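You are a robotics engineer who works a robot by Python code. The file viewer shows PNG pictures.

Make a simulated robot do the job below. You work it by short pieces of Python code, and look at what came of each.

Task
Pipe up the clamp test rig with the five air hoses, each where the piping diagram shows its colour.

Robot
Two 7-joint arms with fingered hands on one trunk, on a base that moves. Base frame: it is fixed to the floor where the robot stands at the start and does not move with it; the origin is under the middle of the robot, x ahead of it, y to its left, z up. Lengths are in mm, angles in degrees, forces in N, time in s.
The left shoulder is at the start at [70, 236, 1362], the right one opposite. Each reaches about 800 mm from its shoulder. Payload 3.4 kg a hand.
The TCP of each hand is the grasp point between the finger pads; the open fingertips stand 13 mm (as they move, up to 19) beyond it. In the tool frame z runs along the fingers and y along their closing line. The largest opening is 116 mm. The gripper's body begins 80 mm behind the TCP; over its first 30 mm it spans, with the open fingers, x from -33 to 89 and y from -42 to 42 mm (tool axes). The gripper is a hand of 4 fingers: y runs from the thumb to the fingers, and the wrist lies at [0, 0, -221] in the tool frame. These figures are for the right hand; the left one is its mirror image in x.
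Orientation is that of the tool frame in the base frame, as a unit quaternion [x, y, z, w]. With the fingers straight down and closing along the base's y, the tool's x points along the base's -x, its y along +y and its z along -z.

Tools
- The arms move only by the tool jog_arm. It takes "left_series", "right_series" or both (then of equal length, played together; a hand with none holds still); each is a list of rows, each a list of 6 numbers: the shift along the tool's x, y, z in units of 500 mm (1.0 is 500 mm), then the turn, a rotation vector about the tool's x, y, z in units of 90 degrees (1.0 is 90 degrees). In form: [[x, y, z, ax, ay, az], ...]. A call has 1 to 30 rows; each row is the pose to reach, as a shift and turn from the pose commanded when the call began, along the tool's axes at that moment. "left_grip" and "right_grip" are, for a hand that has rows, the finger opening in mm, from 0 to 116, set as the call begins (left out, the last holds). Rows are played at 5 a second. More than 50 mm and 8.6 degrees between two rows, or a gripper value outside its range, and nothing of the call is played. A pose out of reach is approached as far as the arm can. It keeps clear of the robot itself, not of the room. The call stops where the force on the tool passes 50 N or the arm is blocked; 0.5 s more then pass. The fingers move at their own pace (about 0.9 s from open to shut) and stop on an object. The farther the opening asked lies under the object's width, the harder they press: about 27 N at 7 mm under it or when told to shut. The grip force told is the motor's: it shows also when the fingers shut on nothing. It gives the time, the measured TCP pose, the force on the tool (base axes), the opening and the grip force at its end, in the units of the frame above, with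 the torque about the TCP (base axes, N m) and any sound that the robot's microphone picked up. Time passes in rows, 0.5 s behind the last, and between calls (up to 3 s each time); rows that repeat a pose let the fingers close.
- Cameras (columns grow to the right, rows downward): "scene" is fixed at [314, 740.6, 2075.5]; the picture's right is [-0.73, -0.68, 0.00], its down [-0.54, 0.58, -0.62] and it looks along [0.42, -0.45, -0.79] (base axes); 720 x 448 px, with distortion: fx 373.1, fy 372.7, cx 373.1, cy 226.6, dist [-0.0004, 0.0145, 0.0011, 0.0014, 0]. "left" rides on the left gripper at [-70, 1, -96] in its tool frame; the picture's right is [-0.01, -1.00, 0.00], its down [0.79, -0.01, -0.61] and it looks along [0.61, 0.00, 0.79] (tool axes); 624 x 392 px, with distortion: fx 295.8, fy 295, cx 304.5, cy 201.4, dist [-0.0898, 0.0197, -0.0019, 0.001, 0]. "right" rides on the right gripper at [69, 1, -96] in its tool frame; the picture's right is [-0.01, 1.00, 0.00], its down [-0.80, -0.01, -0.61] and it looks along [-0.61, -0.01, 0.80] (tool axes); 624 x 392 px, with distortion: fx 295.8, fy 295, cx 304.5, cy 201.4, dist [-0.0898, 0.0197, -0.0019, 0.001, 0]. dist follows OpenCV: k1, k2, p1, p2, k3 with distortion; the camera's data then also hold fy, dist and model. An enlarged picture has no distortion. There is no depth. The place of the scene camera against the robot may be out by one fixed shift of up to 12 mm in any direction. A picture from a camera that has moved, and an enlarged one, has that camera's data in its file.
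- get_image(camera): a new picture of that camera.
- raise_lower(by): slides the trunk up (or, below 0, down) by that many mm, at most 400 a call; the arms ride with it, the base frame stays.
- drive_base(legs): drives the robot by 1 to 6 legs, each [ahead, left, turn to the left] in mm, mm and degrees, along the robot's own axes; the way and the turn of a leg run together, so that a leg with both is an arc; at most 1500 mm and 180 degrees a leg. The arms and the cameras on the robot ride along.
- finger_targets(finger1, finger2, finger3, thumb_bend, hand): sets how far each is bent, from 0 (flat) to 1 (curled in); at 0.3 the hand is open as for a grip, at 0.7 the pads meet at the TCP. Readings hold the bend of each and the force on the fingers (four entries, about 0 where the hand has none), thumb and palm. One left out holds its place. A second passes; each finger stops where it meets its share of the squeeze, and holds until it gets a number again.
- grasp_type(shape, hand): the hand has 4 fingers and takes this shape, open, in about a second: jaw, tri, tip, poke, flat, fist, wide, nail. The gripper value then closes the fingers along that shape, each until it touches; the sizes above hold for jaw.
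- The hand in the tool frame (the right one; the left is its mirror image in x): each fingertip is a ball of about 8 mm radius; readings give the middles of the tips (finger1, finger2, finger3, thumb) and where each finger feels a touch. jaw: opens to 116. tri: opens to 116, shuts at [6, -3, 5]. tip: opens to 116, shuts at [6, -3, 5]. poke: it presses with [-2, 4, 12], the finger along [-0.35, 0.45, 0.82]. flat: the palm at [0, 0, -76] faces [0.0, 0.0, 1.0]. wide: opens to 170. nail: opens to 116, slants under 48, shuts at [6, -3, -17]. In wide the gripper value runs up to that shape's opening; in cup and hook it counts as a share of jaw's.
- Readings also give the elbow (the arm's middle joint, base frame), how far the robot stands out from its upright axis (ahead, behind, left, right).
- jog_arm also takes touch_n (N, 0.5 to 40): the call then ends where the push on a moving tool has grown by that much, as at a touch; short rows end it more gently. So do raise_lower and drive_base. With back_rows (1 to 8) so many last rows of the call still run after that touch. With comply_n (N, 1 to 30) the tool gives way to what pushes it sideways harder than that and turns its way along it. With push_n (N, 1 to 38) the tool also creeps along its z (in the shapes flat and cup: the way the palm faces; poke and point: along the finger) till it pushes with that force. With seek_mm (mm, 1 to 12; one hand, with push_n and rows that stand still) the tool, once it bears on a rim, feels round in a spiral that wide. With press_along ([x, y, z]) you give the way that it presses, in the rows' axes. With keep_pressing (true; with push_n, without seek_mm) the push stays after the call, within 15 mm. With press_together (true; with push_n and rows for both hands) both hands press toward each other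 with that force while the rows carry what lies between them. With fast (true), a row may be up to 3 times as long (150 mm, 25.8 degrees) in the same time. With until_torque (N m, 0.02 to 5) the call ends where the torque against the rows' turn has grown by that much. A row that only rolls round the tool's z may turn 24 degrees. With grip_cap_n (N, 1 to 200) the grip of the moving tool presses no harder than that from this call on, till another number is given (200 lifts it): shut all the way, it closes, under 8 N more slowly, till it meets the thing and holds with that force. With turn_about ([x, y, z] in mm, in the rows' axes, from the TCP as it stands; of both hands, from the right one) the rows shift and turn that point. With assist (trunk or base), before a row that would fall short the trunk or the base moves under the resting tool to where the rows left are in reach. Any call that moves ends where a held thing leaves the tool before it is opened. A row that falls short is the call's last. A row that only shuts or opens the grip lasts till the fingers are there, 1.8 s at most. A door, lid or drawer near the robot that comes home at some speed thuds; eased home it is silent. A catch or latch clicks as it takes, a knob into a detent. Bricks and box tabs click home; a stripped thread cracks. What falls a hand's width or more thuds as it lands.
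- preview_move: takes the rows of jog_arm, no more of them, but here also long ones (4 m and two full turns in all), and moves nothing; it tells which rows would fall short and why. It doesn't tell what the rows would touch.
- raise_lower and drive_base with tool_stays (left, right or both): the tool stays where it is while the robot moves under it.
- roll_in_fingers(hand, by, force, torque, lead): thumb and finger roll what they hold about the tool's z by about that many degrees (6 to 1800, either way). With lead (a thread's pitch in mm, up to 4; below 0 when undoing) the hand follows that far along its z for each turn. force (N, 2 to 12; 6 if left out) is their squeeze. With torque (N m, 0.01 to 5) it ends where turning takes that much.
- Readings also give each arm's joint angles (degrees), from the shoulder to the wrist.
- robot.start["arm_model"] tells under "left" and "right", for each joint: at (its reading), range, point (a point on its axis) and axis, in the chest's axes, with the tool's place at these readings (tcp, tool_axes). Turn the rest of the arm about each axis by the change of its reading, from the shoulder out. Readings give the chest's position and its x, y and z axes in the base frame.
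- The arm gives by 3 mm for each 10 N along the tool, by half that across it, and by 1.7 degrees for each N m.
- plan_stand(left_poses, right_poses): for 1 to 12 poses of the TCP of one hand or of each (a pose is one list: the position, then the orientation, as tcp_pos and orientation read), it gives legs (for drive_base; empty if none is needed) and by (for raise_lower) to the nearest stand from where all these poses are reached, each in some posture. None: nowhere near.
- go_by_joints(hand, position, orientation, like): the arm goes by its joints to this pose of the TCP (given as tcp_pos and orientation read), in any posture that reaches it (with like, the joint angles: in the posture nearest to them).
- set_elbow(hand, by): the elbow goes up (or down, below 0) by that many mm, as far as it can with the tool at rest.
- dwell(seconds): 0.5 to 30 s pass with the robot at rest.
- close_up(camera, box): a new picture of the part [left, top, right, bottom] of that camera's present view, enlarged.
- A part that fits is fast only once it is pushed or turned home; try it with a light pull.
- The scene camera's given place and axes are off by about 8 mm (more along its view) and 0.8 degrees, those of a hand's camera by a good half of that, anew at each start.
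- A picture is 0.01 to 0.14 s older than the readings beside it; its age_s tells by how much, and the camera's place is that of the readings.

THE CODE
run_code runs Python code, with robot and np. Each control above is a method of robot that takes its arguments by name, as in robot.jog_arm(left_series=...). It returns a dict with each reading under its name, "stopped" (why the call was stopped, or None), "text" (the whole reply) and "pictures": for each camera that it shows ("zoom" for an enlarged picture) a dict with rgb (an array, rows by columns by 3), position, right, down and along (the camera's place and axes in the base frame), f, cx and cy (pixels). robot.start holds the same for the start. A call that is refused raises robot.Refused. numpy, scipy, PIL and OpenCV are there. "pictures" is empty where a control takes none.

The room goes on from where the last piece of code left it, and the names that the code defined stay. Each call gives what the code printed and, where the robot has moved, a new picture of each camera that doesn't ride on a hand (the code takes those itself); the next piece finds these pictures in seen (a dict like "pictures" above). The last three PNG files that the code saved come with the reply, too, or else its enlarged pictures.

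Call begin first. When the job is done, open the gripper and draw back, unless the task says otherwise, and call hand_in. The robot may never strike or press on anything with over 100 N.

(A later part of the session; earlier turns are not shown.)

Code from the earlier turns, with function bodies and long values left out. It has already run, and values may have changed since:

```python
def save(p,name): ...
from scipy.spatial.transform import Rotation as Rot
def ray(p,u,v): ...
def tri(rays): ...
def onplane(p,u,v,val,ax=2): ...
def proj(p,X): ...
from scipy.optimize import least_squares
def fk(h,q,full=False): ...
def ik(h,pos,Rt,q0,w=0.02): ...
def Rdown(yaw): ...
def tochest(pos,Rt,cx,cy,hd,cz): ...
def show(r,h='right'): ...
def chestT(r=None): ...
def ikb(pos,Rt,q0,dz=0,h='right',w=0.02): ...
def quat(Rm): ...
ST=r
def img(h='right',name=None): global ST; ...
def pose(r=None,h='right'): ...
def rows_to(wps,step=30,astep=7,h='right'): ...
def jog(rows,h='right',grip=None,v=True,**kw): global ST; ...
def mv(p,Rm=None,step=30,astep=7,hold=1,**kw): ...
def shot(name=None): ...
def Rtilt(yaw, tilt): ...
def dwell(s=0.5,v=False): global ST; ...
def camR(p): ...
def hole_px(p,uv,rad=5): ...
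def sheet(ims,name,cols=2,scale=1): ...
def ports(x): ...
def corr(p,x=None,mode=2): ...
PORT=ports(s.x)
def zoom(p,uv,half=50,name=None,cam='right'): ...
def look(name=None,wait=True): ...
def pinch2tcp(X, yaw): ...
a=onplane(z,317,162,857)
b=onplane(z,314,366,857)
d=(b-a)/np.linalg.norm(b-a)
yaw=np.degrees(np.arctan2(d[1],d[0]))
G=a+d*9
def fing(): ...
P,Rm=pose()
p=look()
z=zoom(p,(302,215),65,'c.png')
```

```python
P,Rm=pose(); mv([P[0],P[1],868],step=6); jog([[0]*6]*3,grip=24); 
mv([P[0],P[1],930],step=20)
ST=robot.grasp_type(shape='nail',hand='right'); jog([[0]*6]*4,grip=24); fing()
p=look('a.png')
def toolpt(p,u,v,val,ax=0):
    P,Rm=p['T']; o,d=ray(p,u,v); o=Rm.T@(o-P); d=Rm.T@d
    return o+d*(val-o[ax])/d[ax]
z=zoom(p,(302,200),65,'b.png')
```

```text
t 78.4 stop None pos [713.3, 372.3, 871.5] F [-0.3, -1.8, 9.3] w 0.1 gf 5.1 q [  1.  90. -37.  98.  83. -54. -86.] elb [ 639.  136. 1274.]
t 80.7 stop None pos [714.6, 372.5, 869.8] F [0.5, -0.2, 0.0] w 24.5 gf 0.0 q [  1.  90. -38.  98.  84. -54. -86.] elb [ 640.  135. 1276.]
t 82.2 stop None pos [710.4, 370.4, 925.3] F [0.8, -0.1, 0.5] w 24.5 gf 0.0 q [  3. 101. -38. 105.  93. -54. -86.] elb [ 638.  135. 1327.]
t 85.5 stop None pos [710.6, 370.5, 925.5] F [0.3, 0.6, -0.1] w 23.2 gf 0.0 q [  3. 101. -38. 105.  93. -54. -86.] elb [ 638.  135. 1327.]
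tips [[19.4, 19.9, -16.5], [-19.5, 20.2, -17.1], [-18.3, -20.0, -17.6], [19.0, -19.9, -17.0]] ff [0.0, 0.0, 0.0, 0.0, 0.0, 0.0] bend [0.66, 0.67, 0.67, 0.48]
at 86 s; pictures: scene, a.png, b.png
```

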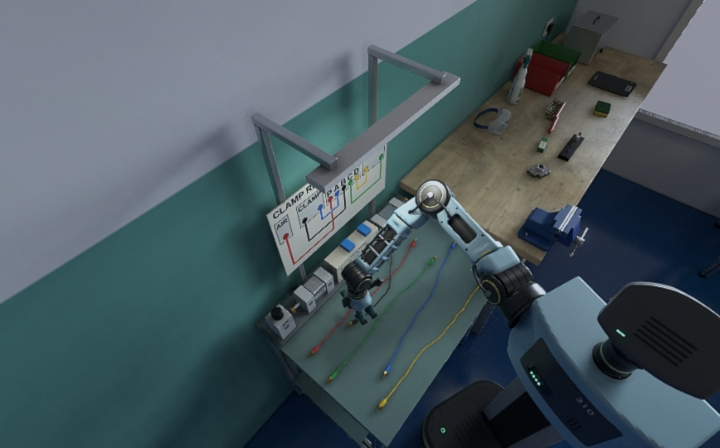

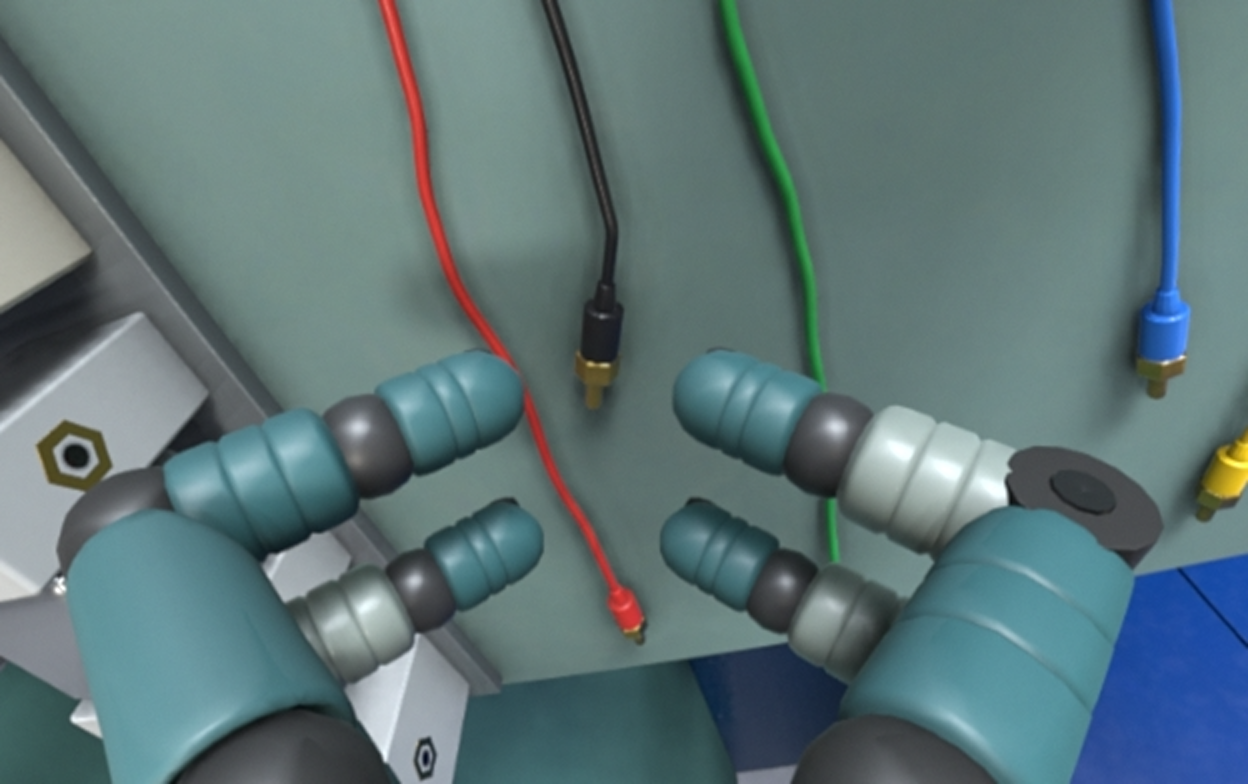

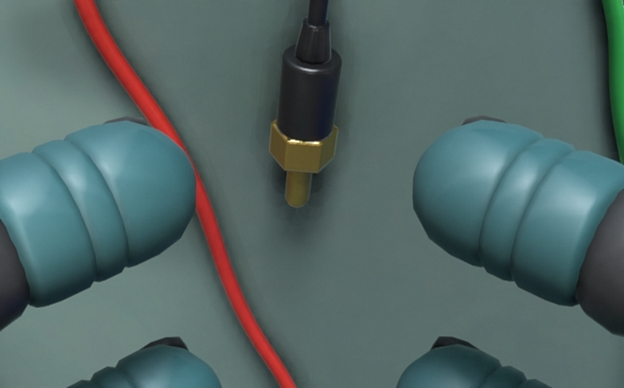

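```python
for n,uv,x in [('tip',(478,397),19),('dip',(372,445),19),('pip',(125,535),19),('tip',(505,538),-19),('dip',(420,590),-19),('nail',(510,498),-19),('tip',(720,396),19),('dip',(830,443),19),('pip',(1080,520),19)]:
    print(n,toolpt(p,uv[0]/2,uv[1]/2,x))
def plug_from(z,rear,tip,zz=857):
    a=onplane(z,*rear,zz); b=onplane(z,*tip,zz); d=(b-a)/np.linalg.norm(b-a); yaw=np.degrees(np.arctan2(d[1],d[0]))
    print('rear',a,'tip',b,'yaw',round(yaw,1),'len',round(np.linalg.norm(b-a),1)); return a,d,yaw
a,d,yaw=plug_from(z,(312,61),(297,201))
G=a+d*9
def n2tcp(X,yaw): return np.array(X,float)-Rdown(yaw)@np.array([-19,0,-17.])
mv(n2tcp([G[0],G[1],868],yaw),Rdown(yaw),step=15)
p=look('a.png')
mv(n2tcp([G[0],G[1],855],yaw),Rdown(yaw),step=2,touch_n=2.5); fing()
p=look(); z=zoom(p,(302,245),65,'b.png')
```

```text
tip [ 19.   -20.54 -18.08]
dip [ 19.   -34.46 -29.99]
pip [ 19.   -62.45 -48.16]
tip [-19.   -20.73 -16.06]
dip [-19.   -35.37 -29.01]
nail [-19.   -21.16  -4.75]
tip [ 19.    18.96 -17.95]
dip [ 19.    33.71 -29.7 ]
pip [ 19.    63.25 -45.69]
rear [714.42 381.61 857.  ] tip [727.04 417.1  857.  ] yaw 70.4 len 37.7
t 87.8 stop None pos [712.5, 371.9, 850.8] F [-0.3, -0.3, 0.6] w 23.3 gf 0.2 q [  1.  86. -38.  95.  81. -54. -81.] elb [ 636.  140. 1256.]
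t 90.3 stop stopped in row 8 (right hand): the force on the tool changed by as much as was asked; the commanded pose now lies on the row's line, as far along as the tool got pos [710.6, 373.4, 842.5] F [0.4, -1.1, 0.5] w 23.6 gf 0.1 q [  1.  84. -38.  94.  79. -54. -81.] elb [ 638.  137. 1245.]
tips [[19.4, 19.9, -16.5], [-19.5, 20.2, -17.1], [-18.3, -20.0, -17.6], [19.0, -19.9, -17.0]] ff [0.1, 0.0, 0.1, 0.0, 0.2, 0.1] bend [0.66, 0.67, 0.67, 0.48]
at 91 s; pictures: scene, a.png, b.png
```

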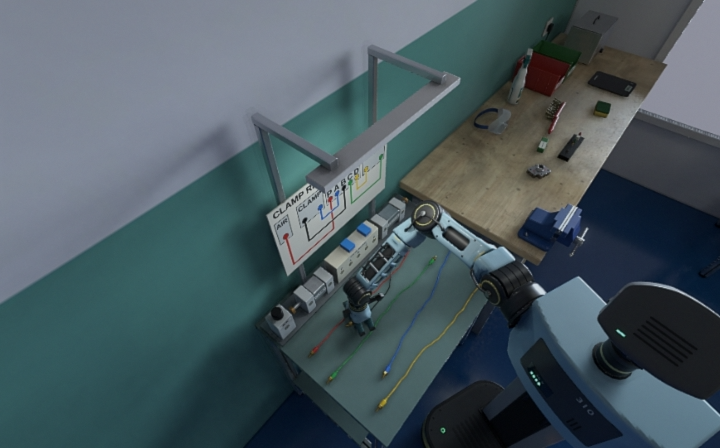

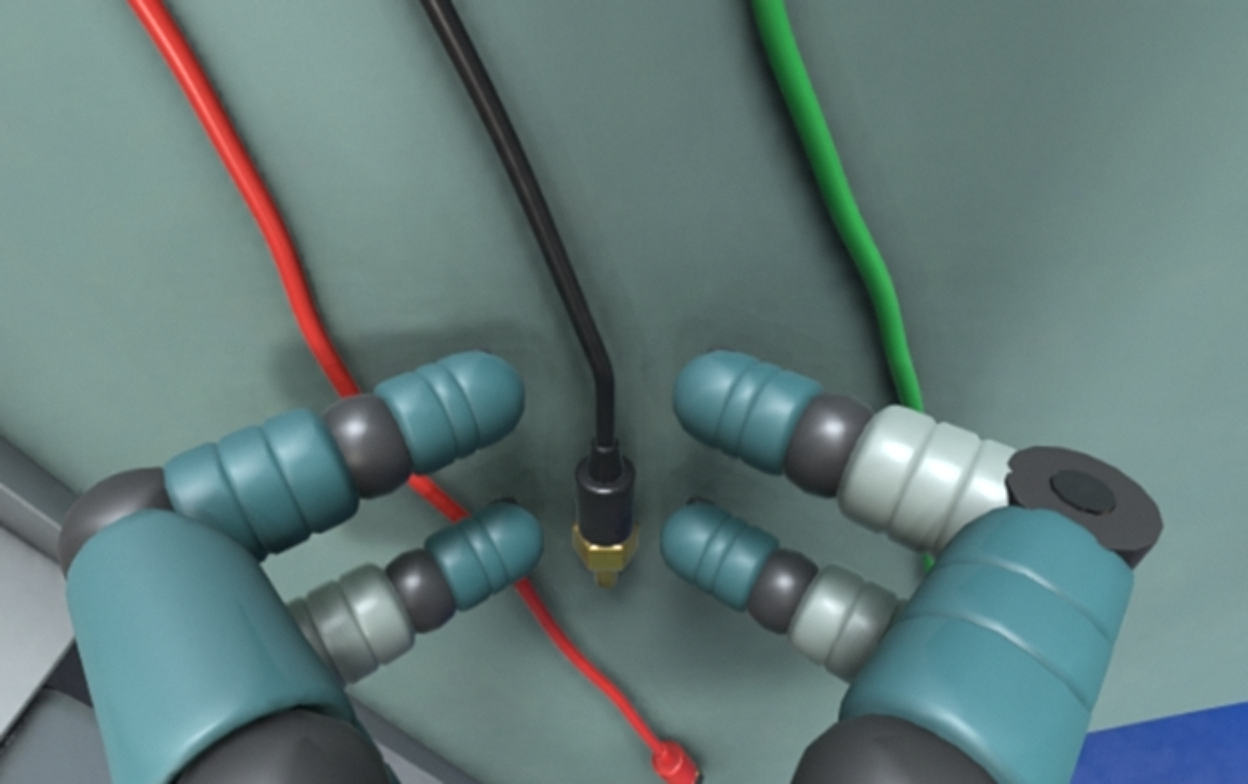

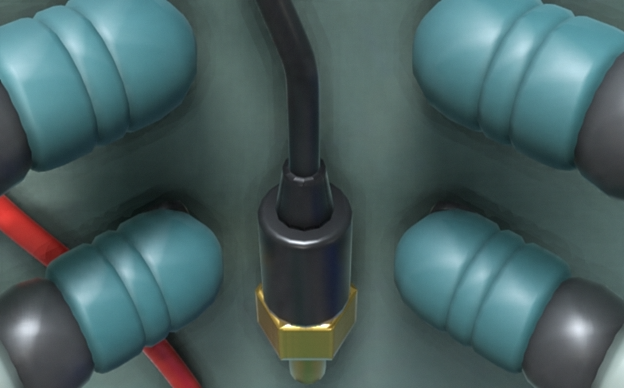

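```python
jog([[0]*6]*3,push_n=3); fing()
jog([[0]*6]*8,push_n=3,grip=0,grip_cap_n=5); fing()
p=look(); z=zoom(p,(302,245),65,'a.png')
P,Rm=pose(); mv(P+[0,0,24],step=8); fing()
p=look(); z=zoom(p,(302,245),65,'b.png')
```

```text
t 91.7 stop None pos [710.4, 373.2, 842.4] F [-0.4, -0.5, 2.1] w 23.7 gf 0.0 q [  1.  84. -38.  94.  79. -54. -81.] elb [ 639.  138. 1249.]
tips [[19.4, 19.9, -16.5], [-19.5, 20.2, -17.1], [-18.3, -20.0, -17.6], [19.0, -19.9, -17.0]] ff [0.8, 0.0, 0.4, 0.0, 1.2, 0.0] bend [0.66, 0.67, 0.67, 0.48]
t 93.5 stop None pos [710.3, 373.0, 840.6] F [0.6, -0.3, 2.5] w 2.3 gf 4.6 q [  1.  84. -38.  94.  79. -54. -81.] elb [ 636.  137. 1245.]
tips [[19.0, 9.0, -17.4], [-19.5, 12.6, -18.1], [-19.3, -11.4, -18.2], [19.2, -7.4, -17.1]] ff [0.5, 4.4, 4.4, 0.0, 1.3, 0.0] bend [0.75, 0.73, 0.73, 0.54]
t 95.1 stop None pos [711.4, 372.8, 864.4] F [0.1, -0.8, 0.3] w 2.2 gf 5.1 q [  0.  89. -37.  97.  83. -54. -80.] elb [ 639.  134. 1268.]
tips [[19.0, 9.0, -17.4], [-19.5, 12.6, -18.1], [-19.3, -11.4, -18.2], [19.2, -7.4, -17.1]] ff [0.1, 4.0, 4.1, 0.1, 0.0, 0.0] bend [0.75, 0.73, 0.73, 0.54]
at 96 s; pictures: scene, a.png, b.png
```

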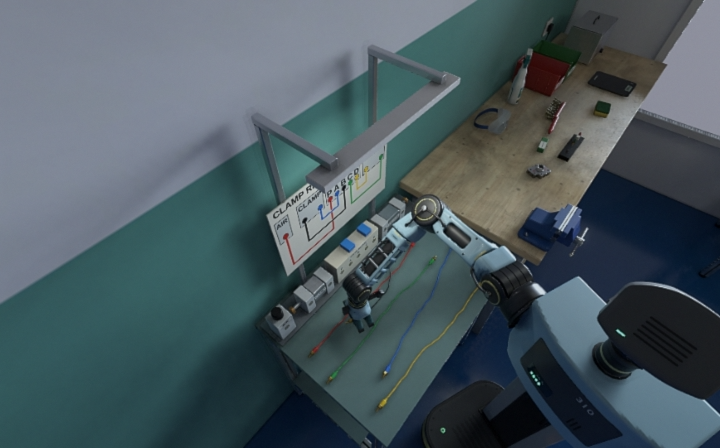

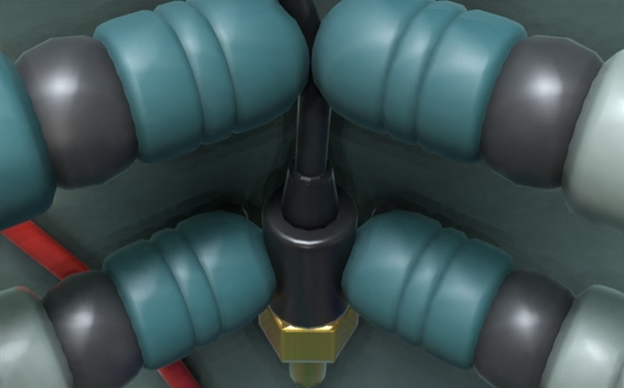

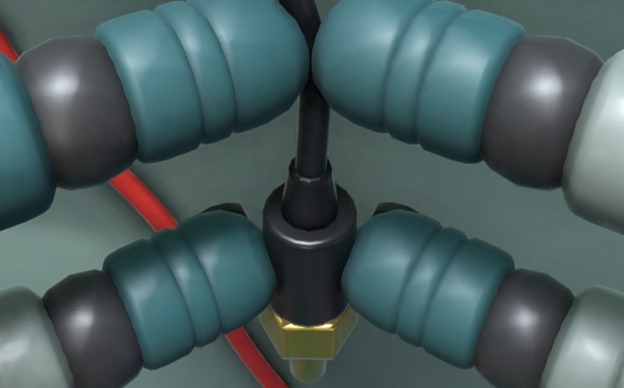

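```python
ims=[]
for cap in (10,16,24,200):
    jog([[0]*6]*4,grip=0,grip_cap_n=cap); fing()
    p=look(wait=False); ims.append(zoom(p,(302,245),65))
sheet(ims,'a.png')
```

```text
t 96.4 stop None pos [711.5, 372.9, 864.4] F [-0.3, 0.2, 0.0] w 1.6 gf 9.9 q [  1.  89. -37.  97.  83. -54. -80.] elb [ 639.  134. 1268.]
tips [[18.9, 8.3, -16.9], [-19.5, 12.6, -18.1], [-19.3, -11.4, -18.2], [19.2, -7.4, -17.1]] ff [0.0, 7.9, 7.9, 0.0, 0.0, 0.1] bend [0.75, 0.73, 0.73, 0.54]
t 97.3 stop None pos [711.5, 372.9, 864.4] F [-0.2, -0.2, -0.7] w 1.1 gf 16.0 q [  1.  89. -37.  97.  83. -54. -80.] elb [ 639.  134. 1268.]
tips [[18.4, 8.1, -18.2], [-19.4, 11.3, -17.2], [-19.9, -11.4, -18.4], [19.2, -7.4, -17.1]] ff [0.0, 12.8, 12.6, 0.0, 0.0, 0.0] bend [0.75, 0.73, 0.73, 0.54]
t 98.2 stop None pos [711.5, 372.9, 864.4] F [-0.3, 0.2, 1.0] w 0.6 gf 24.1 q [  1.  89. -37.  97.  83. -54. -80.] elb [ 639.  134. 1268.]
tips [[18.8, 5.1, -18.7], [-19.4, 11.3, -17.2], [-19.9, -11.4, -18.4], [19.3, -4.9, -19.2]] ff [0.0, 20.0, 20.0, 0.0, 0.0, 0.0] bend [0.76, 0.74, 0.74, 0.55]
t 99.1 stop None pos [711.5, 372.9, 864.4] F [-0.3, 0.2, 0.3] w 0.3 gf 27.0 q [  1.  89. -37.  97.  83. -54. -80.] elb [ 640.  134. 1268.]
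tips [[18.8, 5.1, -18.7], [-19.4, 11.3, -17.2], [-19.9, -11.4, -18.4], [19.3, -4.9, -19.2]] ff [0.0, 21.4, 21.3, 0.0, 0.0, 0.0] bend [0.77, 0.74, 0.74, 0.55]
at 99 s; pictures: scene, a.png
```

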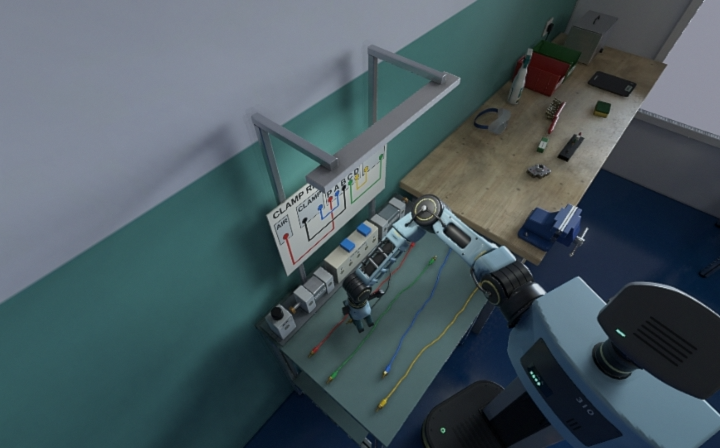

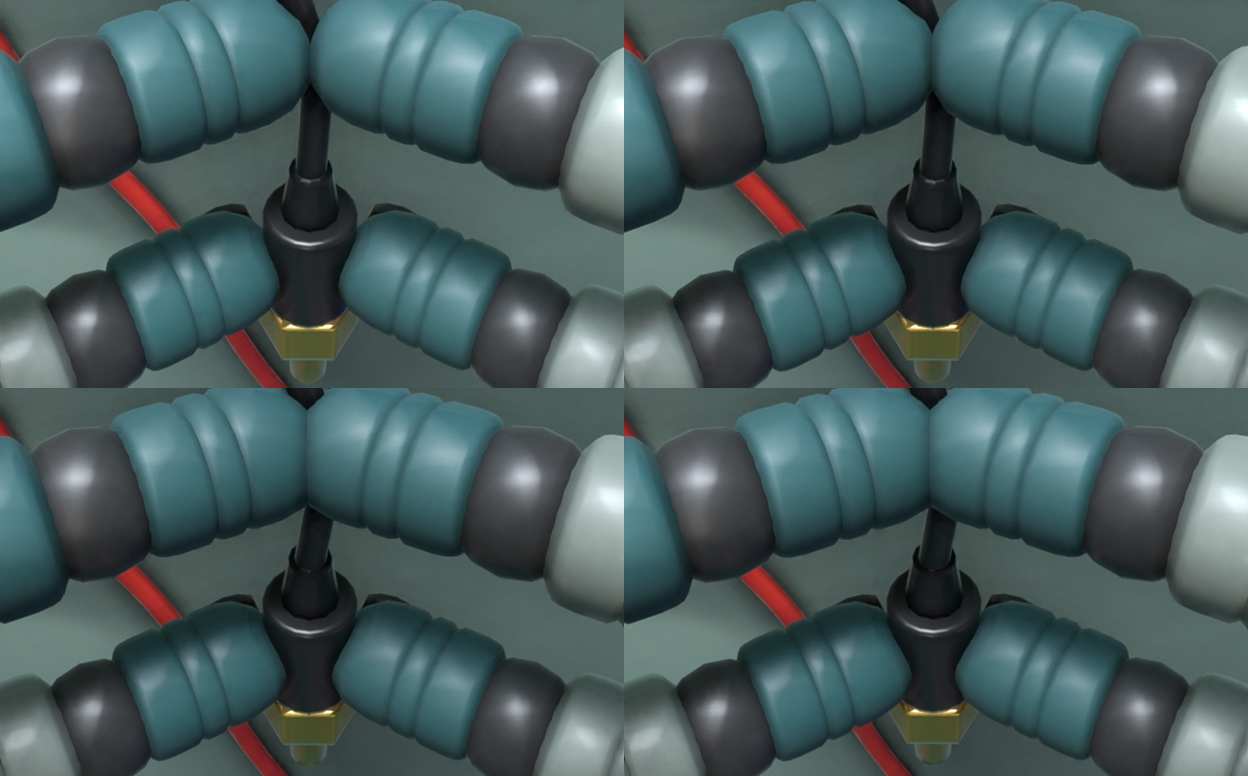

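```python
RY=3.16; NRM=np.array([np.cos(np.radians(RY)),np.sin(np.radians(RY)),0]); LAT=np.array([-NRM[1],NRM[0],0])
p=look(); z=zoom(p,(302,255),45,'a.png')
TIP=np.array([-50,0,-16.])
mv(PORT['C1']-NRM*60-Rdown(RY)@TIP+[0,-20,0],Rdown(RY),step=15,astep=5); fing()
mv(PORT['C1']-NRM*25-Rdown(RY)@TIP,Rdown(RY),step=12); fing()
p=look('b.png'); z=zoom(p,(302,275),45,'c.png')
```

```text
t 103.1 stop None pos [740.5, 427.6, 895.7] F [0.2, -0.4, 0.1] w 0.1 gf 5.2 q [ 13.  76. -31.  87.  77. -72. -19.] elb [ 637.  157. 1219.]
tips [[19.3, 7.1, -17.8], [-19.5, 12.7, -17.7], [-19.9, -11.4, -18.4], [18.6, -5.9, -18.0]] ff [0.0, 4.5, 4.3, 0.0, 0.0, 0.0] bend [0.76, 0.73, 0.73, 0.55]
t 104.3 stop None pos [776.0, 447.5, 894.5] F [-0.4, 0.2, -1.8] w 0.1 gf 4.5 q [ 23.  67. -32.  73.  72. -78. -27.] elb [ 630.  190. 1190.]
tips [[19.3, 7.1, -17.8], [-19.5, 12.7, -17.7], [-19.9, -11.4, -18.4], [18.6, -5.9, -18.0]] ff [0.0, 4.3, 4.0, 0.1, 0.0, 0.1] bend [0.76, 0.73, 0.73, 0.55]
at 105 s; pictures: scene, a.png, b.png, c.png
```

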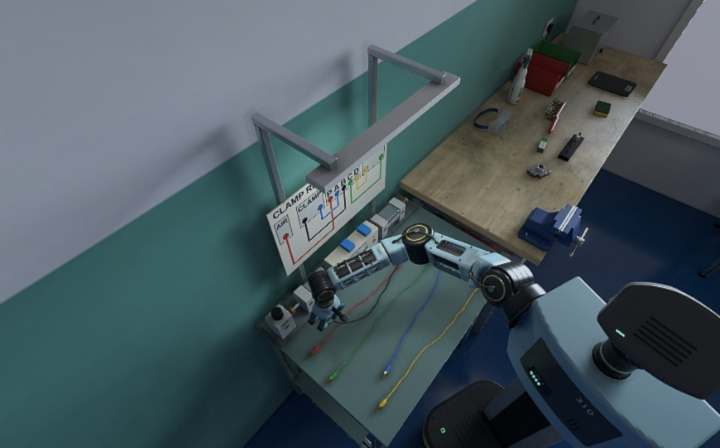

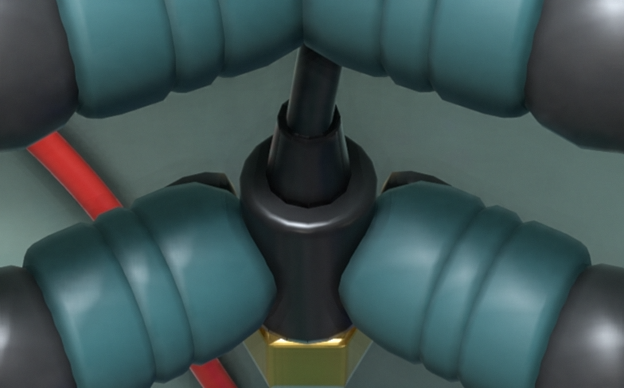

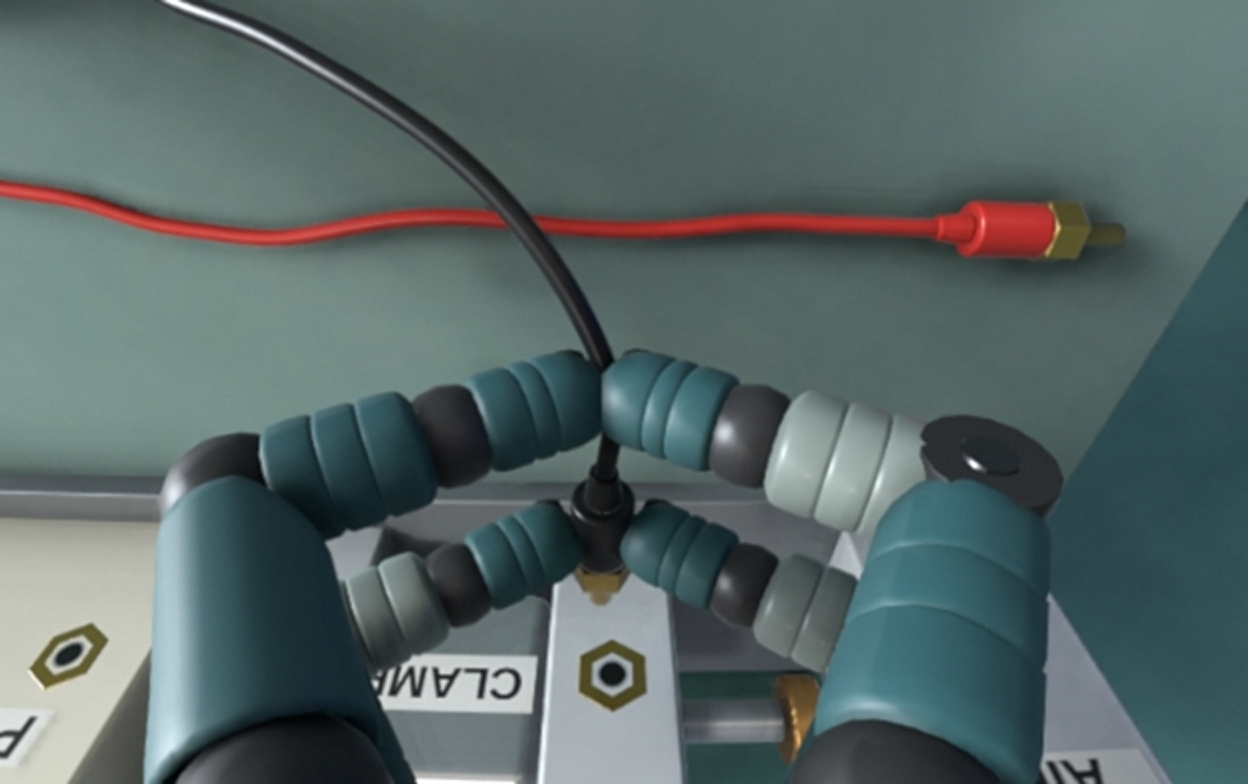

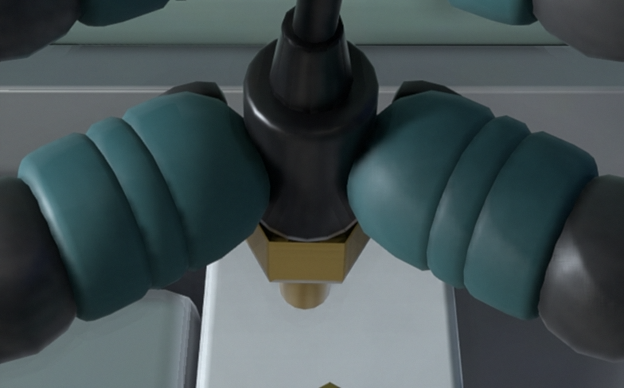

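```python
zr=zoom(p,(518,115),36); z=zoom(p,(302,272),42)
sheet([zr],'a.png',1,2); sheet([z],'b.png',1,2)
zs=robot.close_up(camera='scene',box=[275,280,375,342])['pictures']['zoom']; save(zs,'c.png')
```

```text
at 105 s; pictures: a.png, b.png, c.png
```

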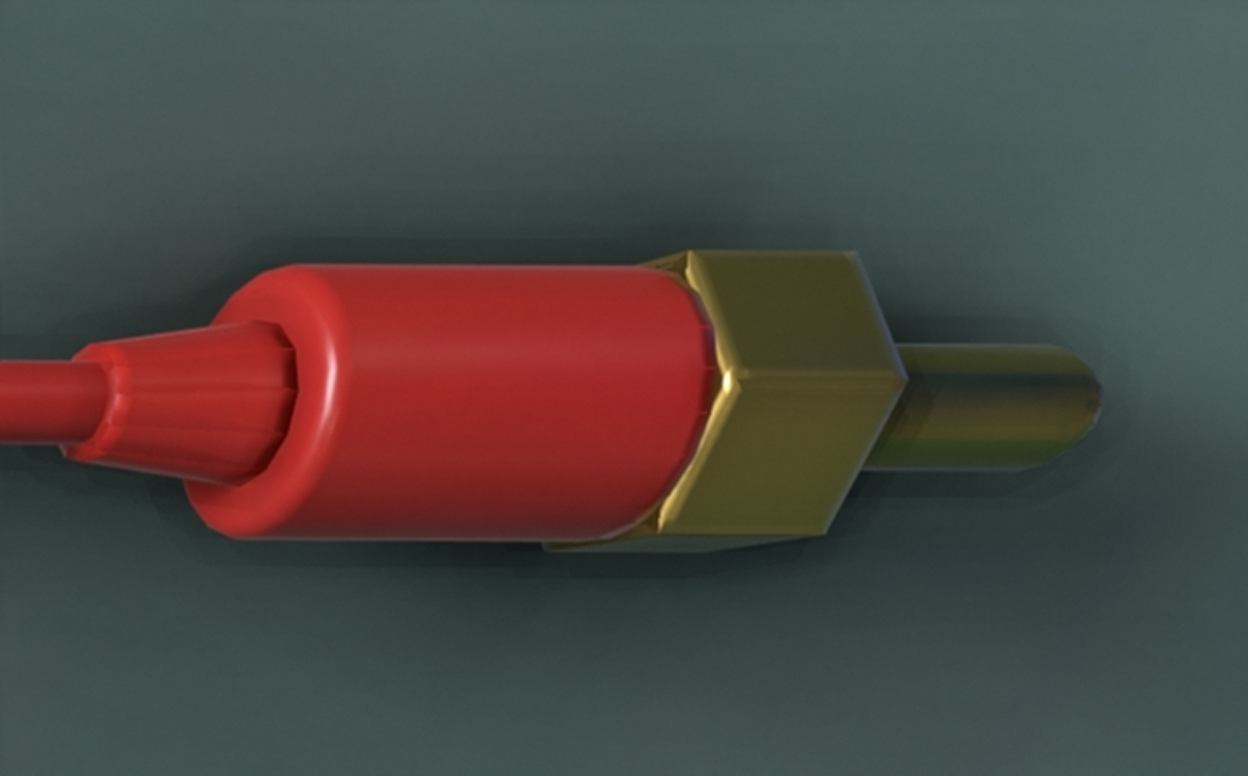

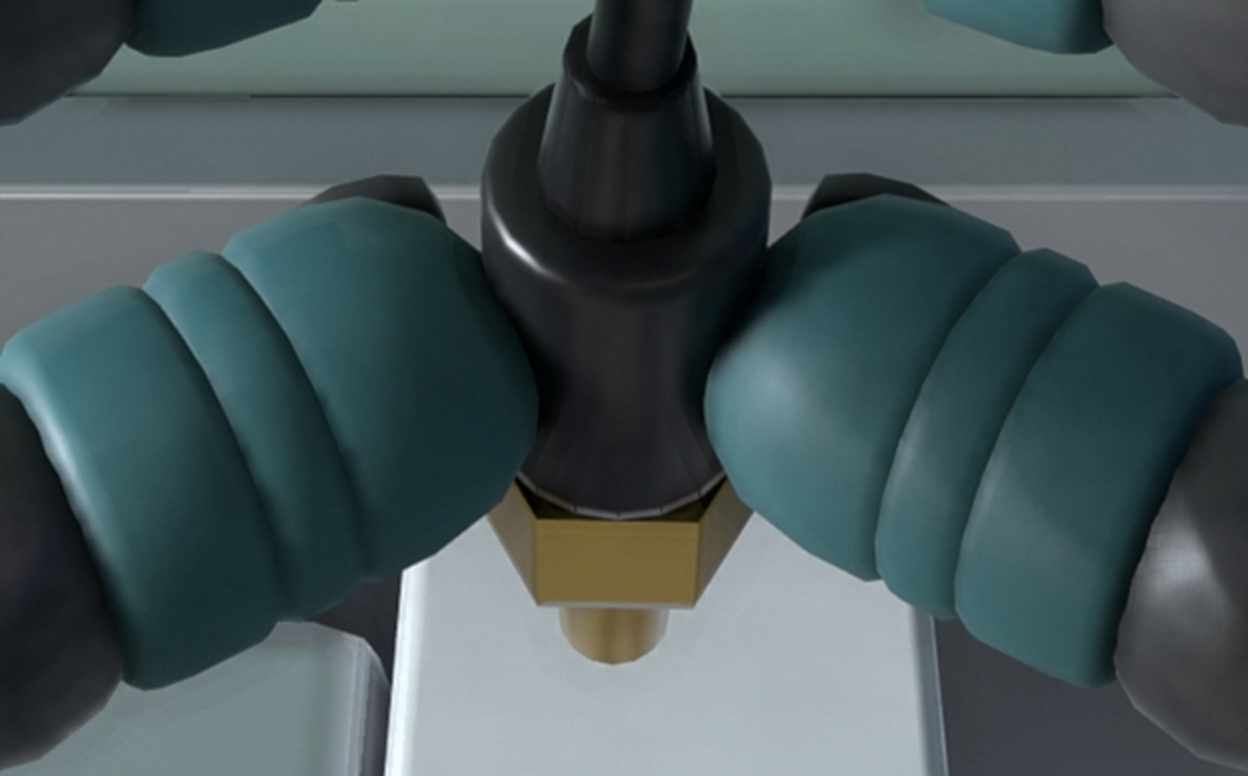

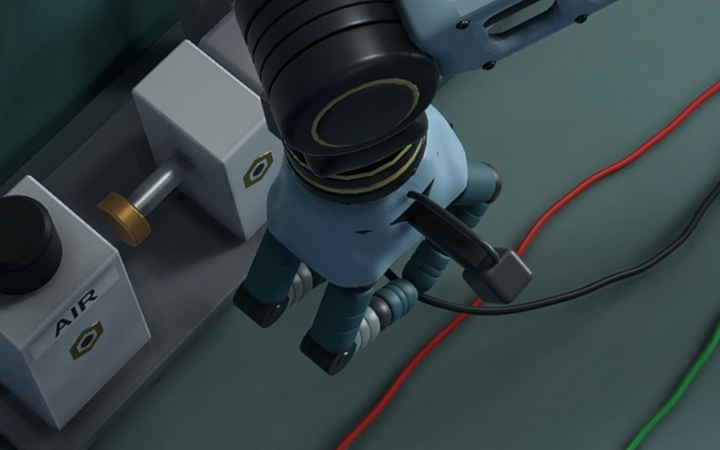

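```python
pts={n:onplane(zr,u/2,v/2,857) for n,(u,v) in dict(rel=(88,402),rear=(248,402),hr=(616,401),hf=(785,401),tip=(1075,405)).items()}
for n in pts: print(n,pts[n],np.linalg.norm(pts[n]-pts['rear']).round(1))
dist=np.linalg.norm(pts['hr']-zr['position']); k=dist/zr['f']/2
print('sleeve d',274*k,'pin d',124*k*1.04,'hex',300*k,'hose',82*k*.95,'dist',dist)
def projt(z,p,Xt):
    P,Rm=p['T']; return proj(z,P+np.atleast_2d(Xt)@Rm.T)
def plugframe(x):
    Rm=Rot.from_euler('zy',[x[3],x[4]],degrees=True).as_matrix()
    return np.array(x[:3]),Rm@[-1,0,0],Rm@[0,1,0],Rm@[0,0,-1]
```

```text
rel [744.68 524.29 857.  ] 7.8
rear [744.25 532.08 857.  ] 0.0
hr [743.21 549.99 857.  ] 17.9
hf [742.76 558.21 857.  ] 26.2
tip [742.17 572.45 857.  ] 40.4
sleeve d 17.30404332532372 pin d 8.144267982604916 hex 18.946032837945676 hose 4.91965319358656 dist 175.8318154246945
at 105 s; pictures: none, as the robot has not moved
```

```python
def diam(z,uv1,uv2,a,d):
    out=0
    for uv in (uv1,uv2):
        o,r_=ray(z,uv[0]/2,uv[1]/2); n=np.cross(r_,d); n/=np.linalg.norm(n); out+=abs(n@(a-o))
    return out
d=pts['tip']-pts['rear']; d/=np.linalg.norm(d)
print('sleeve',diam(zr,(450,265),(450,540),pts['rear'],d),'pin',diam(zr,(980,344),(980,469),pts['rear'],d),'hex',diam(zr,(770,252),(630,550),pts['rear'],d),'hose',diam(zr,(20,361),(20,443),pts['rear'],d))
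print(zr['along'],p['along'])
```

```text
sleeve 12.836247907434188 pin 5.840686048067081 hex 13.924481371417041 hose 3.831355109213101
[ 0.61  0.03 -0.79] [ 0.61  0.03 -0.79]
at 105 s; pictures: none, as the robot has not moved
```

```python
def plugax(x):
    Rm=(Rot.from_euler('z',x[3],degrees=True)*Rot.from_euler('y',x[4],degrees=True)*Rot.from_euler('x',x[5],degrees=True)).as_matrix()
    return np.array(x[:3]),Rm@[-1,0,0],Rm@[0,1,0],Rm@[0,0,-1]
def fitplug(z,p,marks,sil=(),sc=2):
    P,Rm=p['T']
    def f(x):
        a,d,l,u=plugax(x); res=[]
        for (s,ll,uu),uv in marks:
            res+=list((projt(z,p,a+s*d+ll*l+uu*u)[0]*sc-uv)/3)
        for rad,uv in sil:
            o,r_=ray(z,uv[0]/sc,uv[1]/sc); o=Rm.T@(o-P); r_=Rm.T@r_
            n=np.cross(r_,d); n/=np.linalg.norm(n); res.append((abs(n@(a-o))-rad)/0.08)
        res+=[x[5]/30,(x[2]+16)/3]
        return res
    s=least_squares(f,[-10,0,-16,0,0,0]); a,d,l,u=plugax(s.x)
    print('rear',a,'dir',d,'yaw',round(s.x[3],1),'pitch up',round(np.degrees(np.arcsin(-d[2])),1),'roll',round(s.x[5]),'tip',a+40*d,'res',np.round(s.fun,1))
    return a,d
a,d=fitplug(z,p,[((0,0,0),(627,172)),((-8,0,0),(632,52)),((18,-3.7,6.5),(538,520)),((18,3.7,6.5),(699,521)),((26,-3.7,6.5),(539,604)),((26,3.7,6.5),(695,605)),((39.5,0,2.7),(613,662))],[(6.5,(482,205)),(6.5,(771,205)),(3,(559,612)),(3,(668,612))])
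uv=hole_px(p,(306,337),5); print(uv,proj(p,PORT['C1']))
def onface(p,uv,X0):
    o,d=ray(p,*uv); return o+d*((X0-o)@NRM)/(d@NRM)
print(onface(p,uv,PORT['C1']),PORT['C1'])
```

```text
rear [ -9.31  -0.35 -13.82] dir [-0.99 -0.03  0.1 ] yaw 1.7 pitch up -6.0 roll 0 tip [-49.07  -1.54  -9.63] res [ 0.1 -0.2 -0.3  0.8  0.8 -0.8 -0.3 -0.6  0.7 -0.3 -1.  -0.1 -0.   0.9 -0.9 -0.9 -0.7 -0.7  0.   0.7]
[305.84 336.5 ] [[306.3  336.62]]
[851.55 453.17 911.52] [851.54 453.42 911.59]
at 105 s; pictures: none, as the robot has not moved
```

```python
def align_R(d):
    R0=Rdown(RY); v=R0@d; ax=np.cross(v,NRM); s=np.linalg.norm(ax)
    return R0 if s<1e-6 else Rot.from_rotvec(ax/s*np.arcsin(s)).as_matrix()@R0
def tip_to(X,tip,Rm,step=6,**kw):
    return mv(np.array(X)-Rm@tip,Rm,step=step,astep=3,**kw)
tip=a+40*d; RA=align_R(d)
tip_to(PORT['C1']-NRM*5,tip,RA)
p=look('a.png'); z=zoom(p,(302,285),42); sheet([z],'b.png',1,2); fing()
P,Rm=p['T']; print('tip',P+Rm@tip-PORT['C1'],Rm@d,NRM)
```

```text
t 106.1 stop None pos [798.4, 450.7, 896.9] F [-0.3, 0.0, 0.7] w 0.1 gf 5.2 q [ 24.  67. -32.  73.  67. -75. -28.] elb [ 630.  188. 1193.]
tips [[19.3, 7.1, -17.8], [-19.5, 12.7, -17.7], [-19.9, -11.4, -18.4], [18.6, -5.9, -18.0]] ff [0.0, 4.1, 4.0, 0.0, 0.1, 0.0] bend [0.76, 0.73, 0.73, 0.55]
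tip [-5.46 -0.74  1.1 ] [ 1.    0.05 -0.01] [1.   0.06 0.  ]
at 107 s; pictures: scene, a.png, b.png
```

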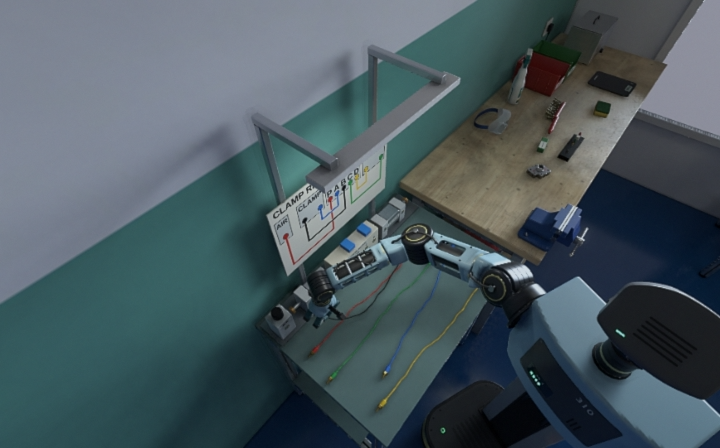

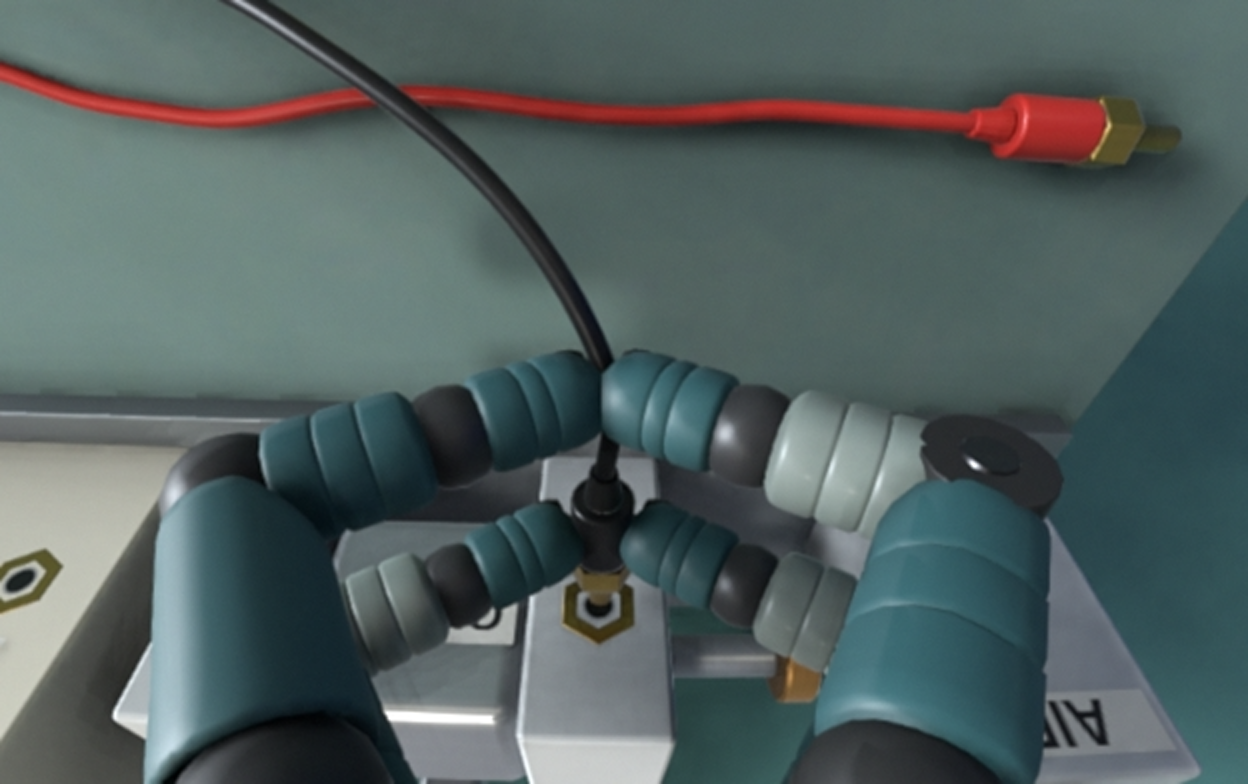

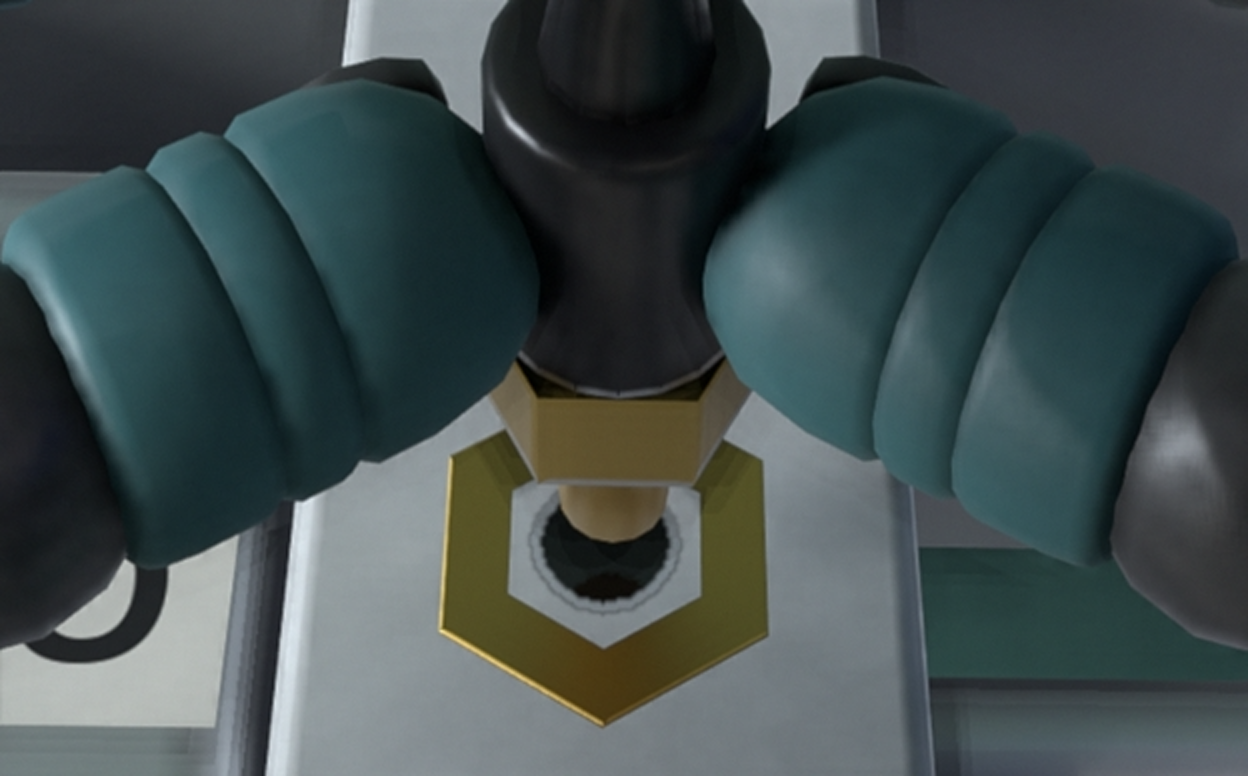

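```python
H=onface(z,(605/2,545/2),PORT['C1']); P,Rm=p['T']; e=H-(P+Rm@tip); print('err n,lat,z',e@NRM,e@LAT,e[2])
def rel(v,n=1,hold=0,**kw):
    P,Rm=pose(); t=Rm.T@np.array(v,float)/500
    rows=[list(t*(i+1)/n)+[0,0,0] for i in range(n)]
    return jog(rows+[rows[-1]]*hold,**kw)
rel((e@LAT)*LAT+[0,0,e[2]]+NRM*2,1,hold=2,grip=0,grip_cap_n=12); fing()
p=look(); z=zoom(p,(302,285),42); ims=[z]
rel(NRM*20,20,touch_n=5); fing(); print(ST['text'][-300:])
p=look(); z=zoom(p,(302,285),42); ims.append(z); sheet(ims,'a.png')
P,Rm=p['T']; print('tip',(P+Rm@tip-PORT['C1'])@NRM)
```

```text
err n,lat,z 5.490562559165868 -0.3761691311306914 -0.3332622031838355
t 107.2 stop None pos [802.3, 452.2, 897.8] F [-0.4, -0.2, -0.7] w 0.1 gf 4.9 q [ 24.  67. -33.  72.  66. -75. -28.] elb [ 631.  191. 1189.]
tips [[19.3, 7.1, -17.8], [-19.5, 12.7, -17.7], [-19.9, -11.4, -18.4], [18.6, -5.9, -18.0]] ff [0.1, 4.3, 3.9, 0.1, 0.0, 0.0] bend [0.76, 0.73, 0.73, 0.55]
t 111.0 stop stopped in row 14 (right hand): the force on the tool changed by as much as was asked; the commanded pose now lies on the row's line, as far along as the tool got pos [812.1, 451.8, 896.8] F [-2.0, -0.3, -0.4] w 0.1 gf 4.9 q [ 26.  65. -33.  68.  66. -76. -31.] elb [ 628.  201. 1187.]
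tips [[19.3, 7.1, -17.8], [-19.0, 11.4, -18.2], [-19.9, -11.4, -18.4], [18.6, -5.9, -18.0]] ff [0.0, 3.8, 3.8, 0.1, 0.0, 0.0] bend [0.76, 0.73, 0.73, 0.55]
, 614.0]
chest position: [132.1, 223.0, 1291.4]
chest axes: [[0.3389, 0.9408, -0.0016], [-0.9408, 0.3389, 0.0009], [0.0013, 0.0012, 1.0]]
stopped in row 14 (right hand): the force on the tool changed by as much as was asked; the commanded pose now lies on the row's line, as far along as the tool got
tip 8.080700730909664
at 112 s; pictures: scene, a.png
```

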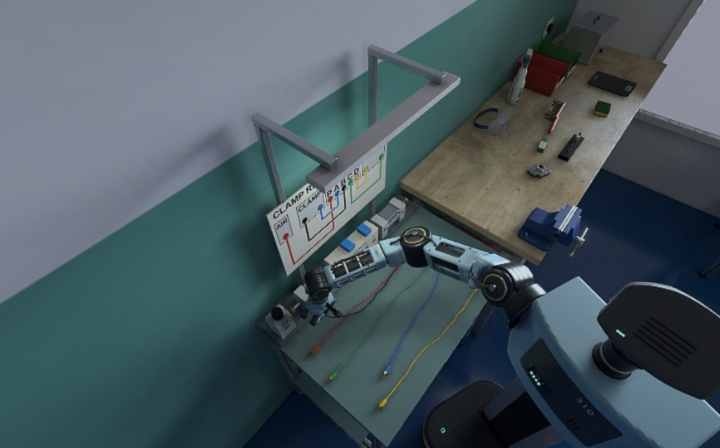

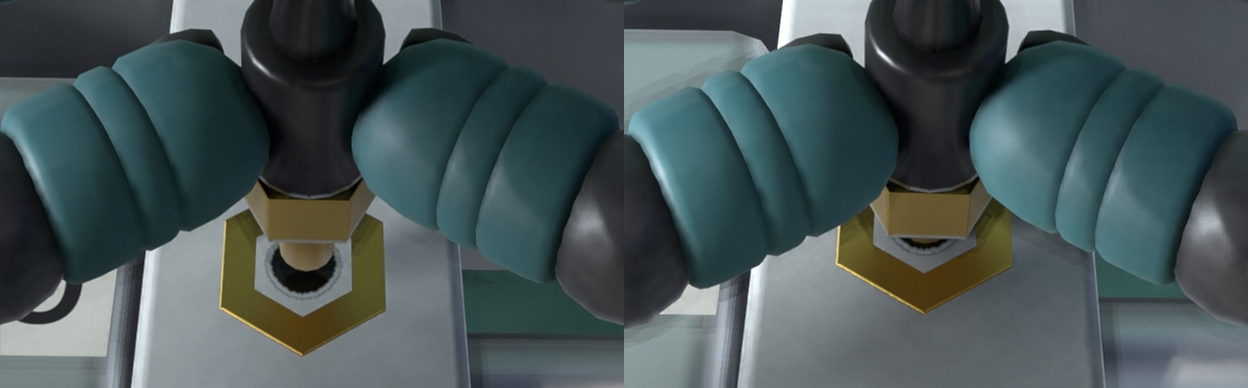

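```python
def snd():
    for k in ST:
        if 'sound' in k or 'hear' in k or 'micro' in k: print(k,ST[k])
    for l in ST['text'].split('\n'):
        if any(w in l for w in('click','sound','thud','snap','heard')): print('>>',l)
rel(NRM*9,9,touch_n=12,grip=0,grip_cap_n=200); fing(); snd()
p=look('a.png'); z=zoom(p,(302,275),42); sheet([z],'b.png',1,2)
P,Rm=p['T']; print('tip',(P+Rm@tip-PORT['C1'])@NRM, ST['right_wrist_force'],ST['right_mean force'])
```

```text
t 113.8 stop None pos [817.3, 454.0, 899.8] F [-10.5, -1.6, 2.4] w 0.0 gf 4.9 q [ 28.  64. -33.  66.  65. -76. -32.] elb [ 628.  205. 1185.]
tips [[18.7, 7.5, -16.6], [-19.3, 9.2, -18.1], [-18.3, -10.9, -18.4], [19.7, -5.6, -16.7]] ff [0.1, 2.0, 4.2, 0.0, 0.0, 0.1] bend [0.75, 0.75, 0.74, 0.55]
tip 13.777604857208614 [-11.8, -1.8, 2.7] [-10.36, -1.7, 2.65]
at 114 s; pictures: scene, a.png, b.png
```

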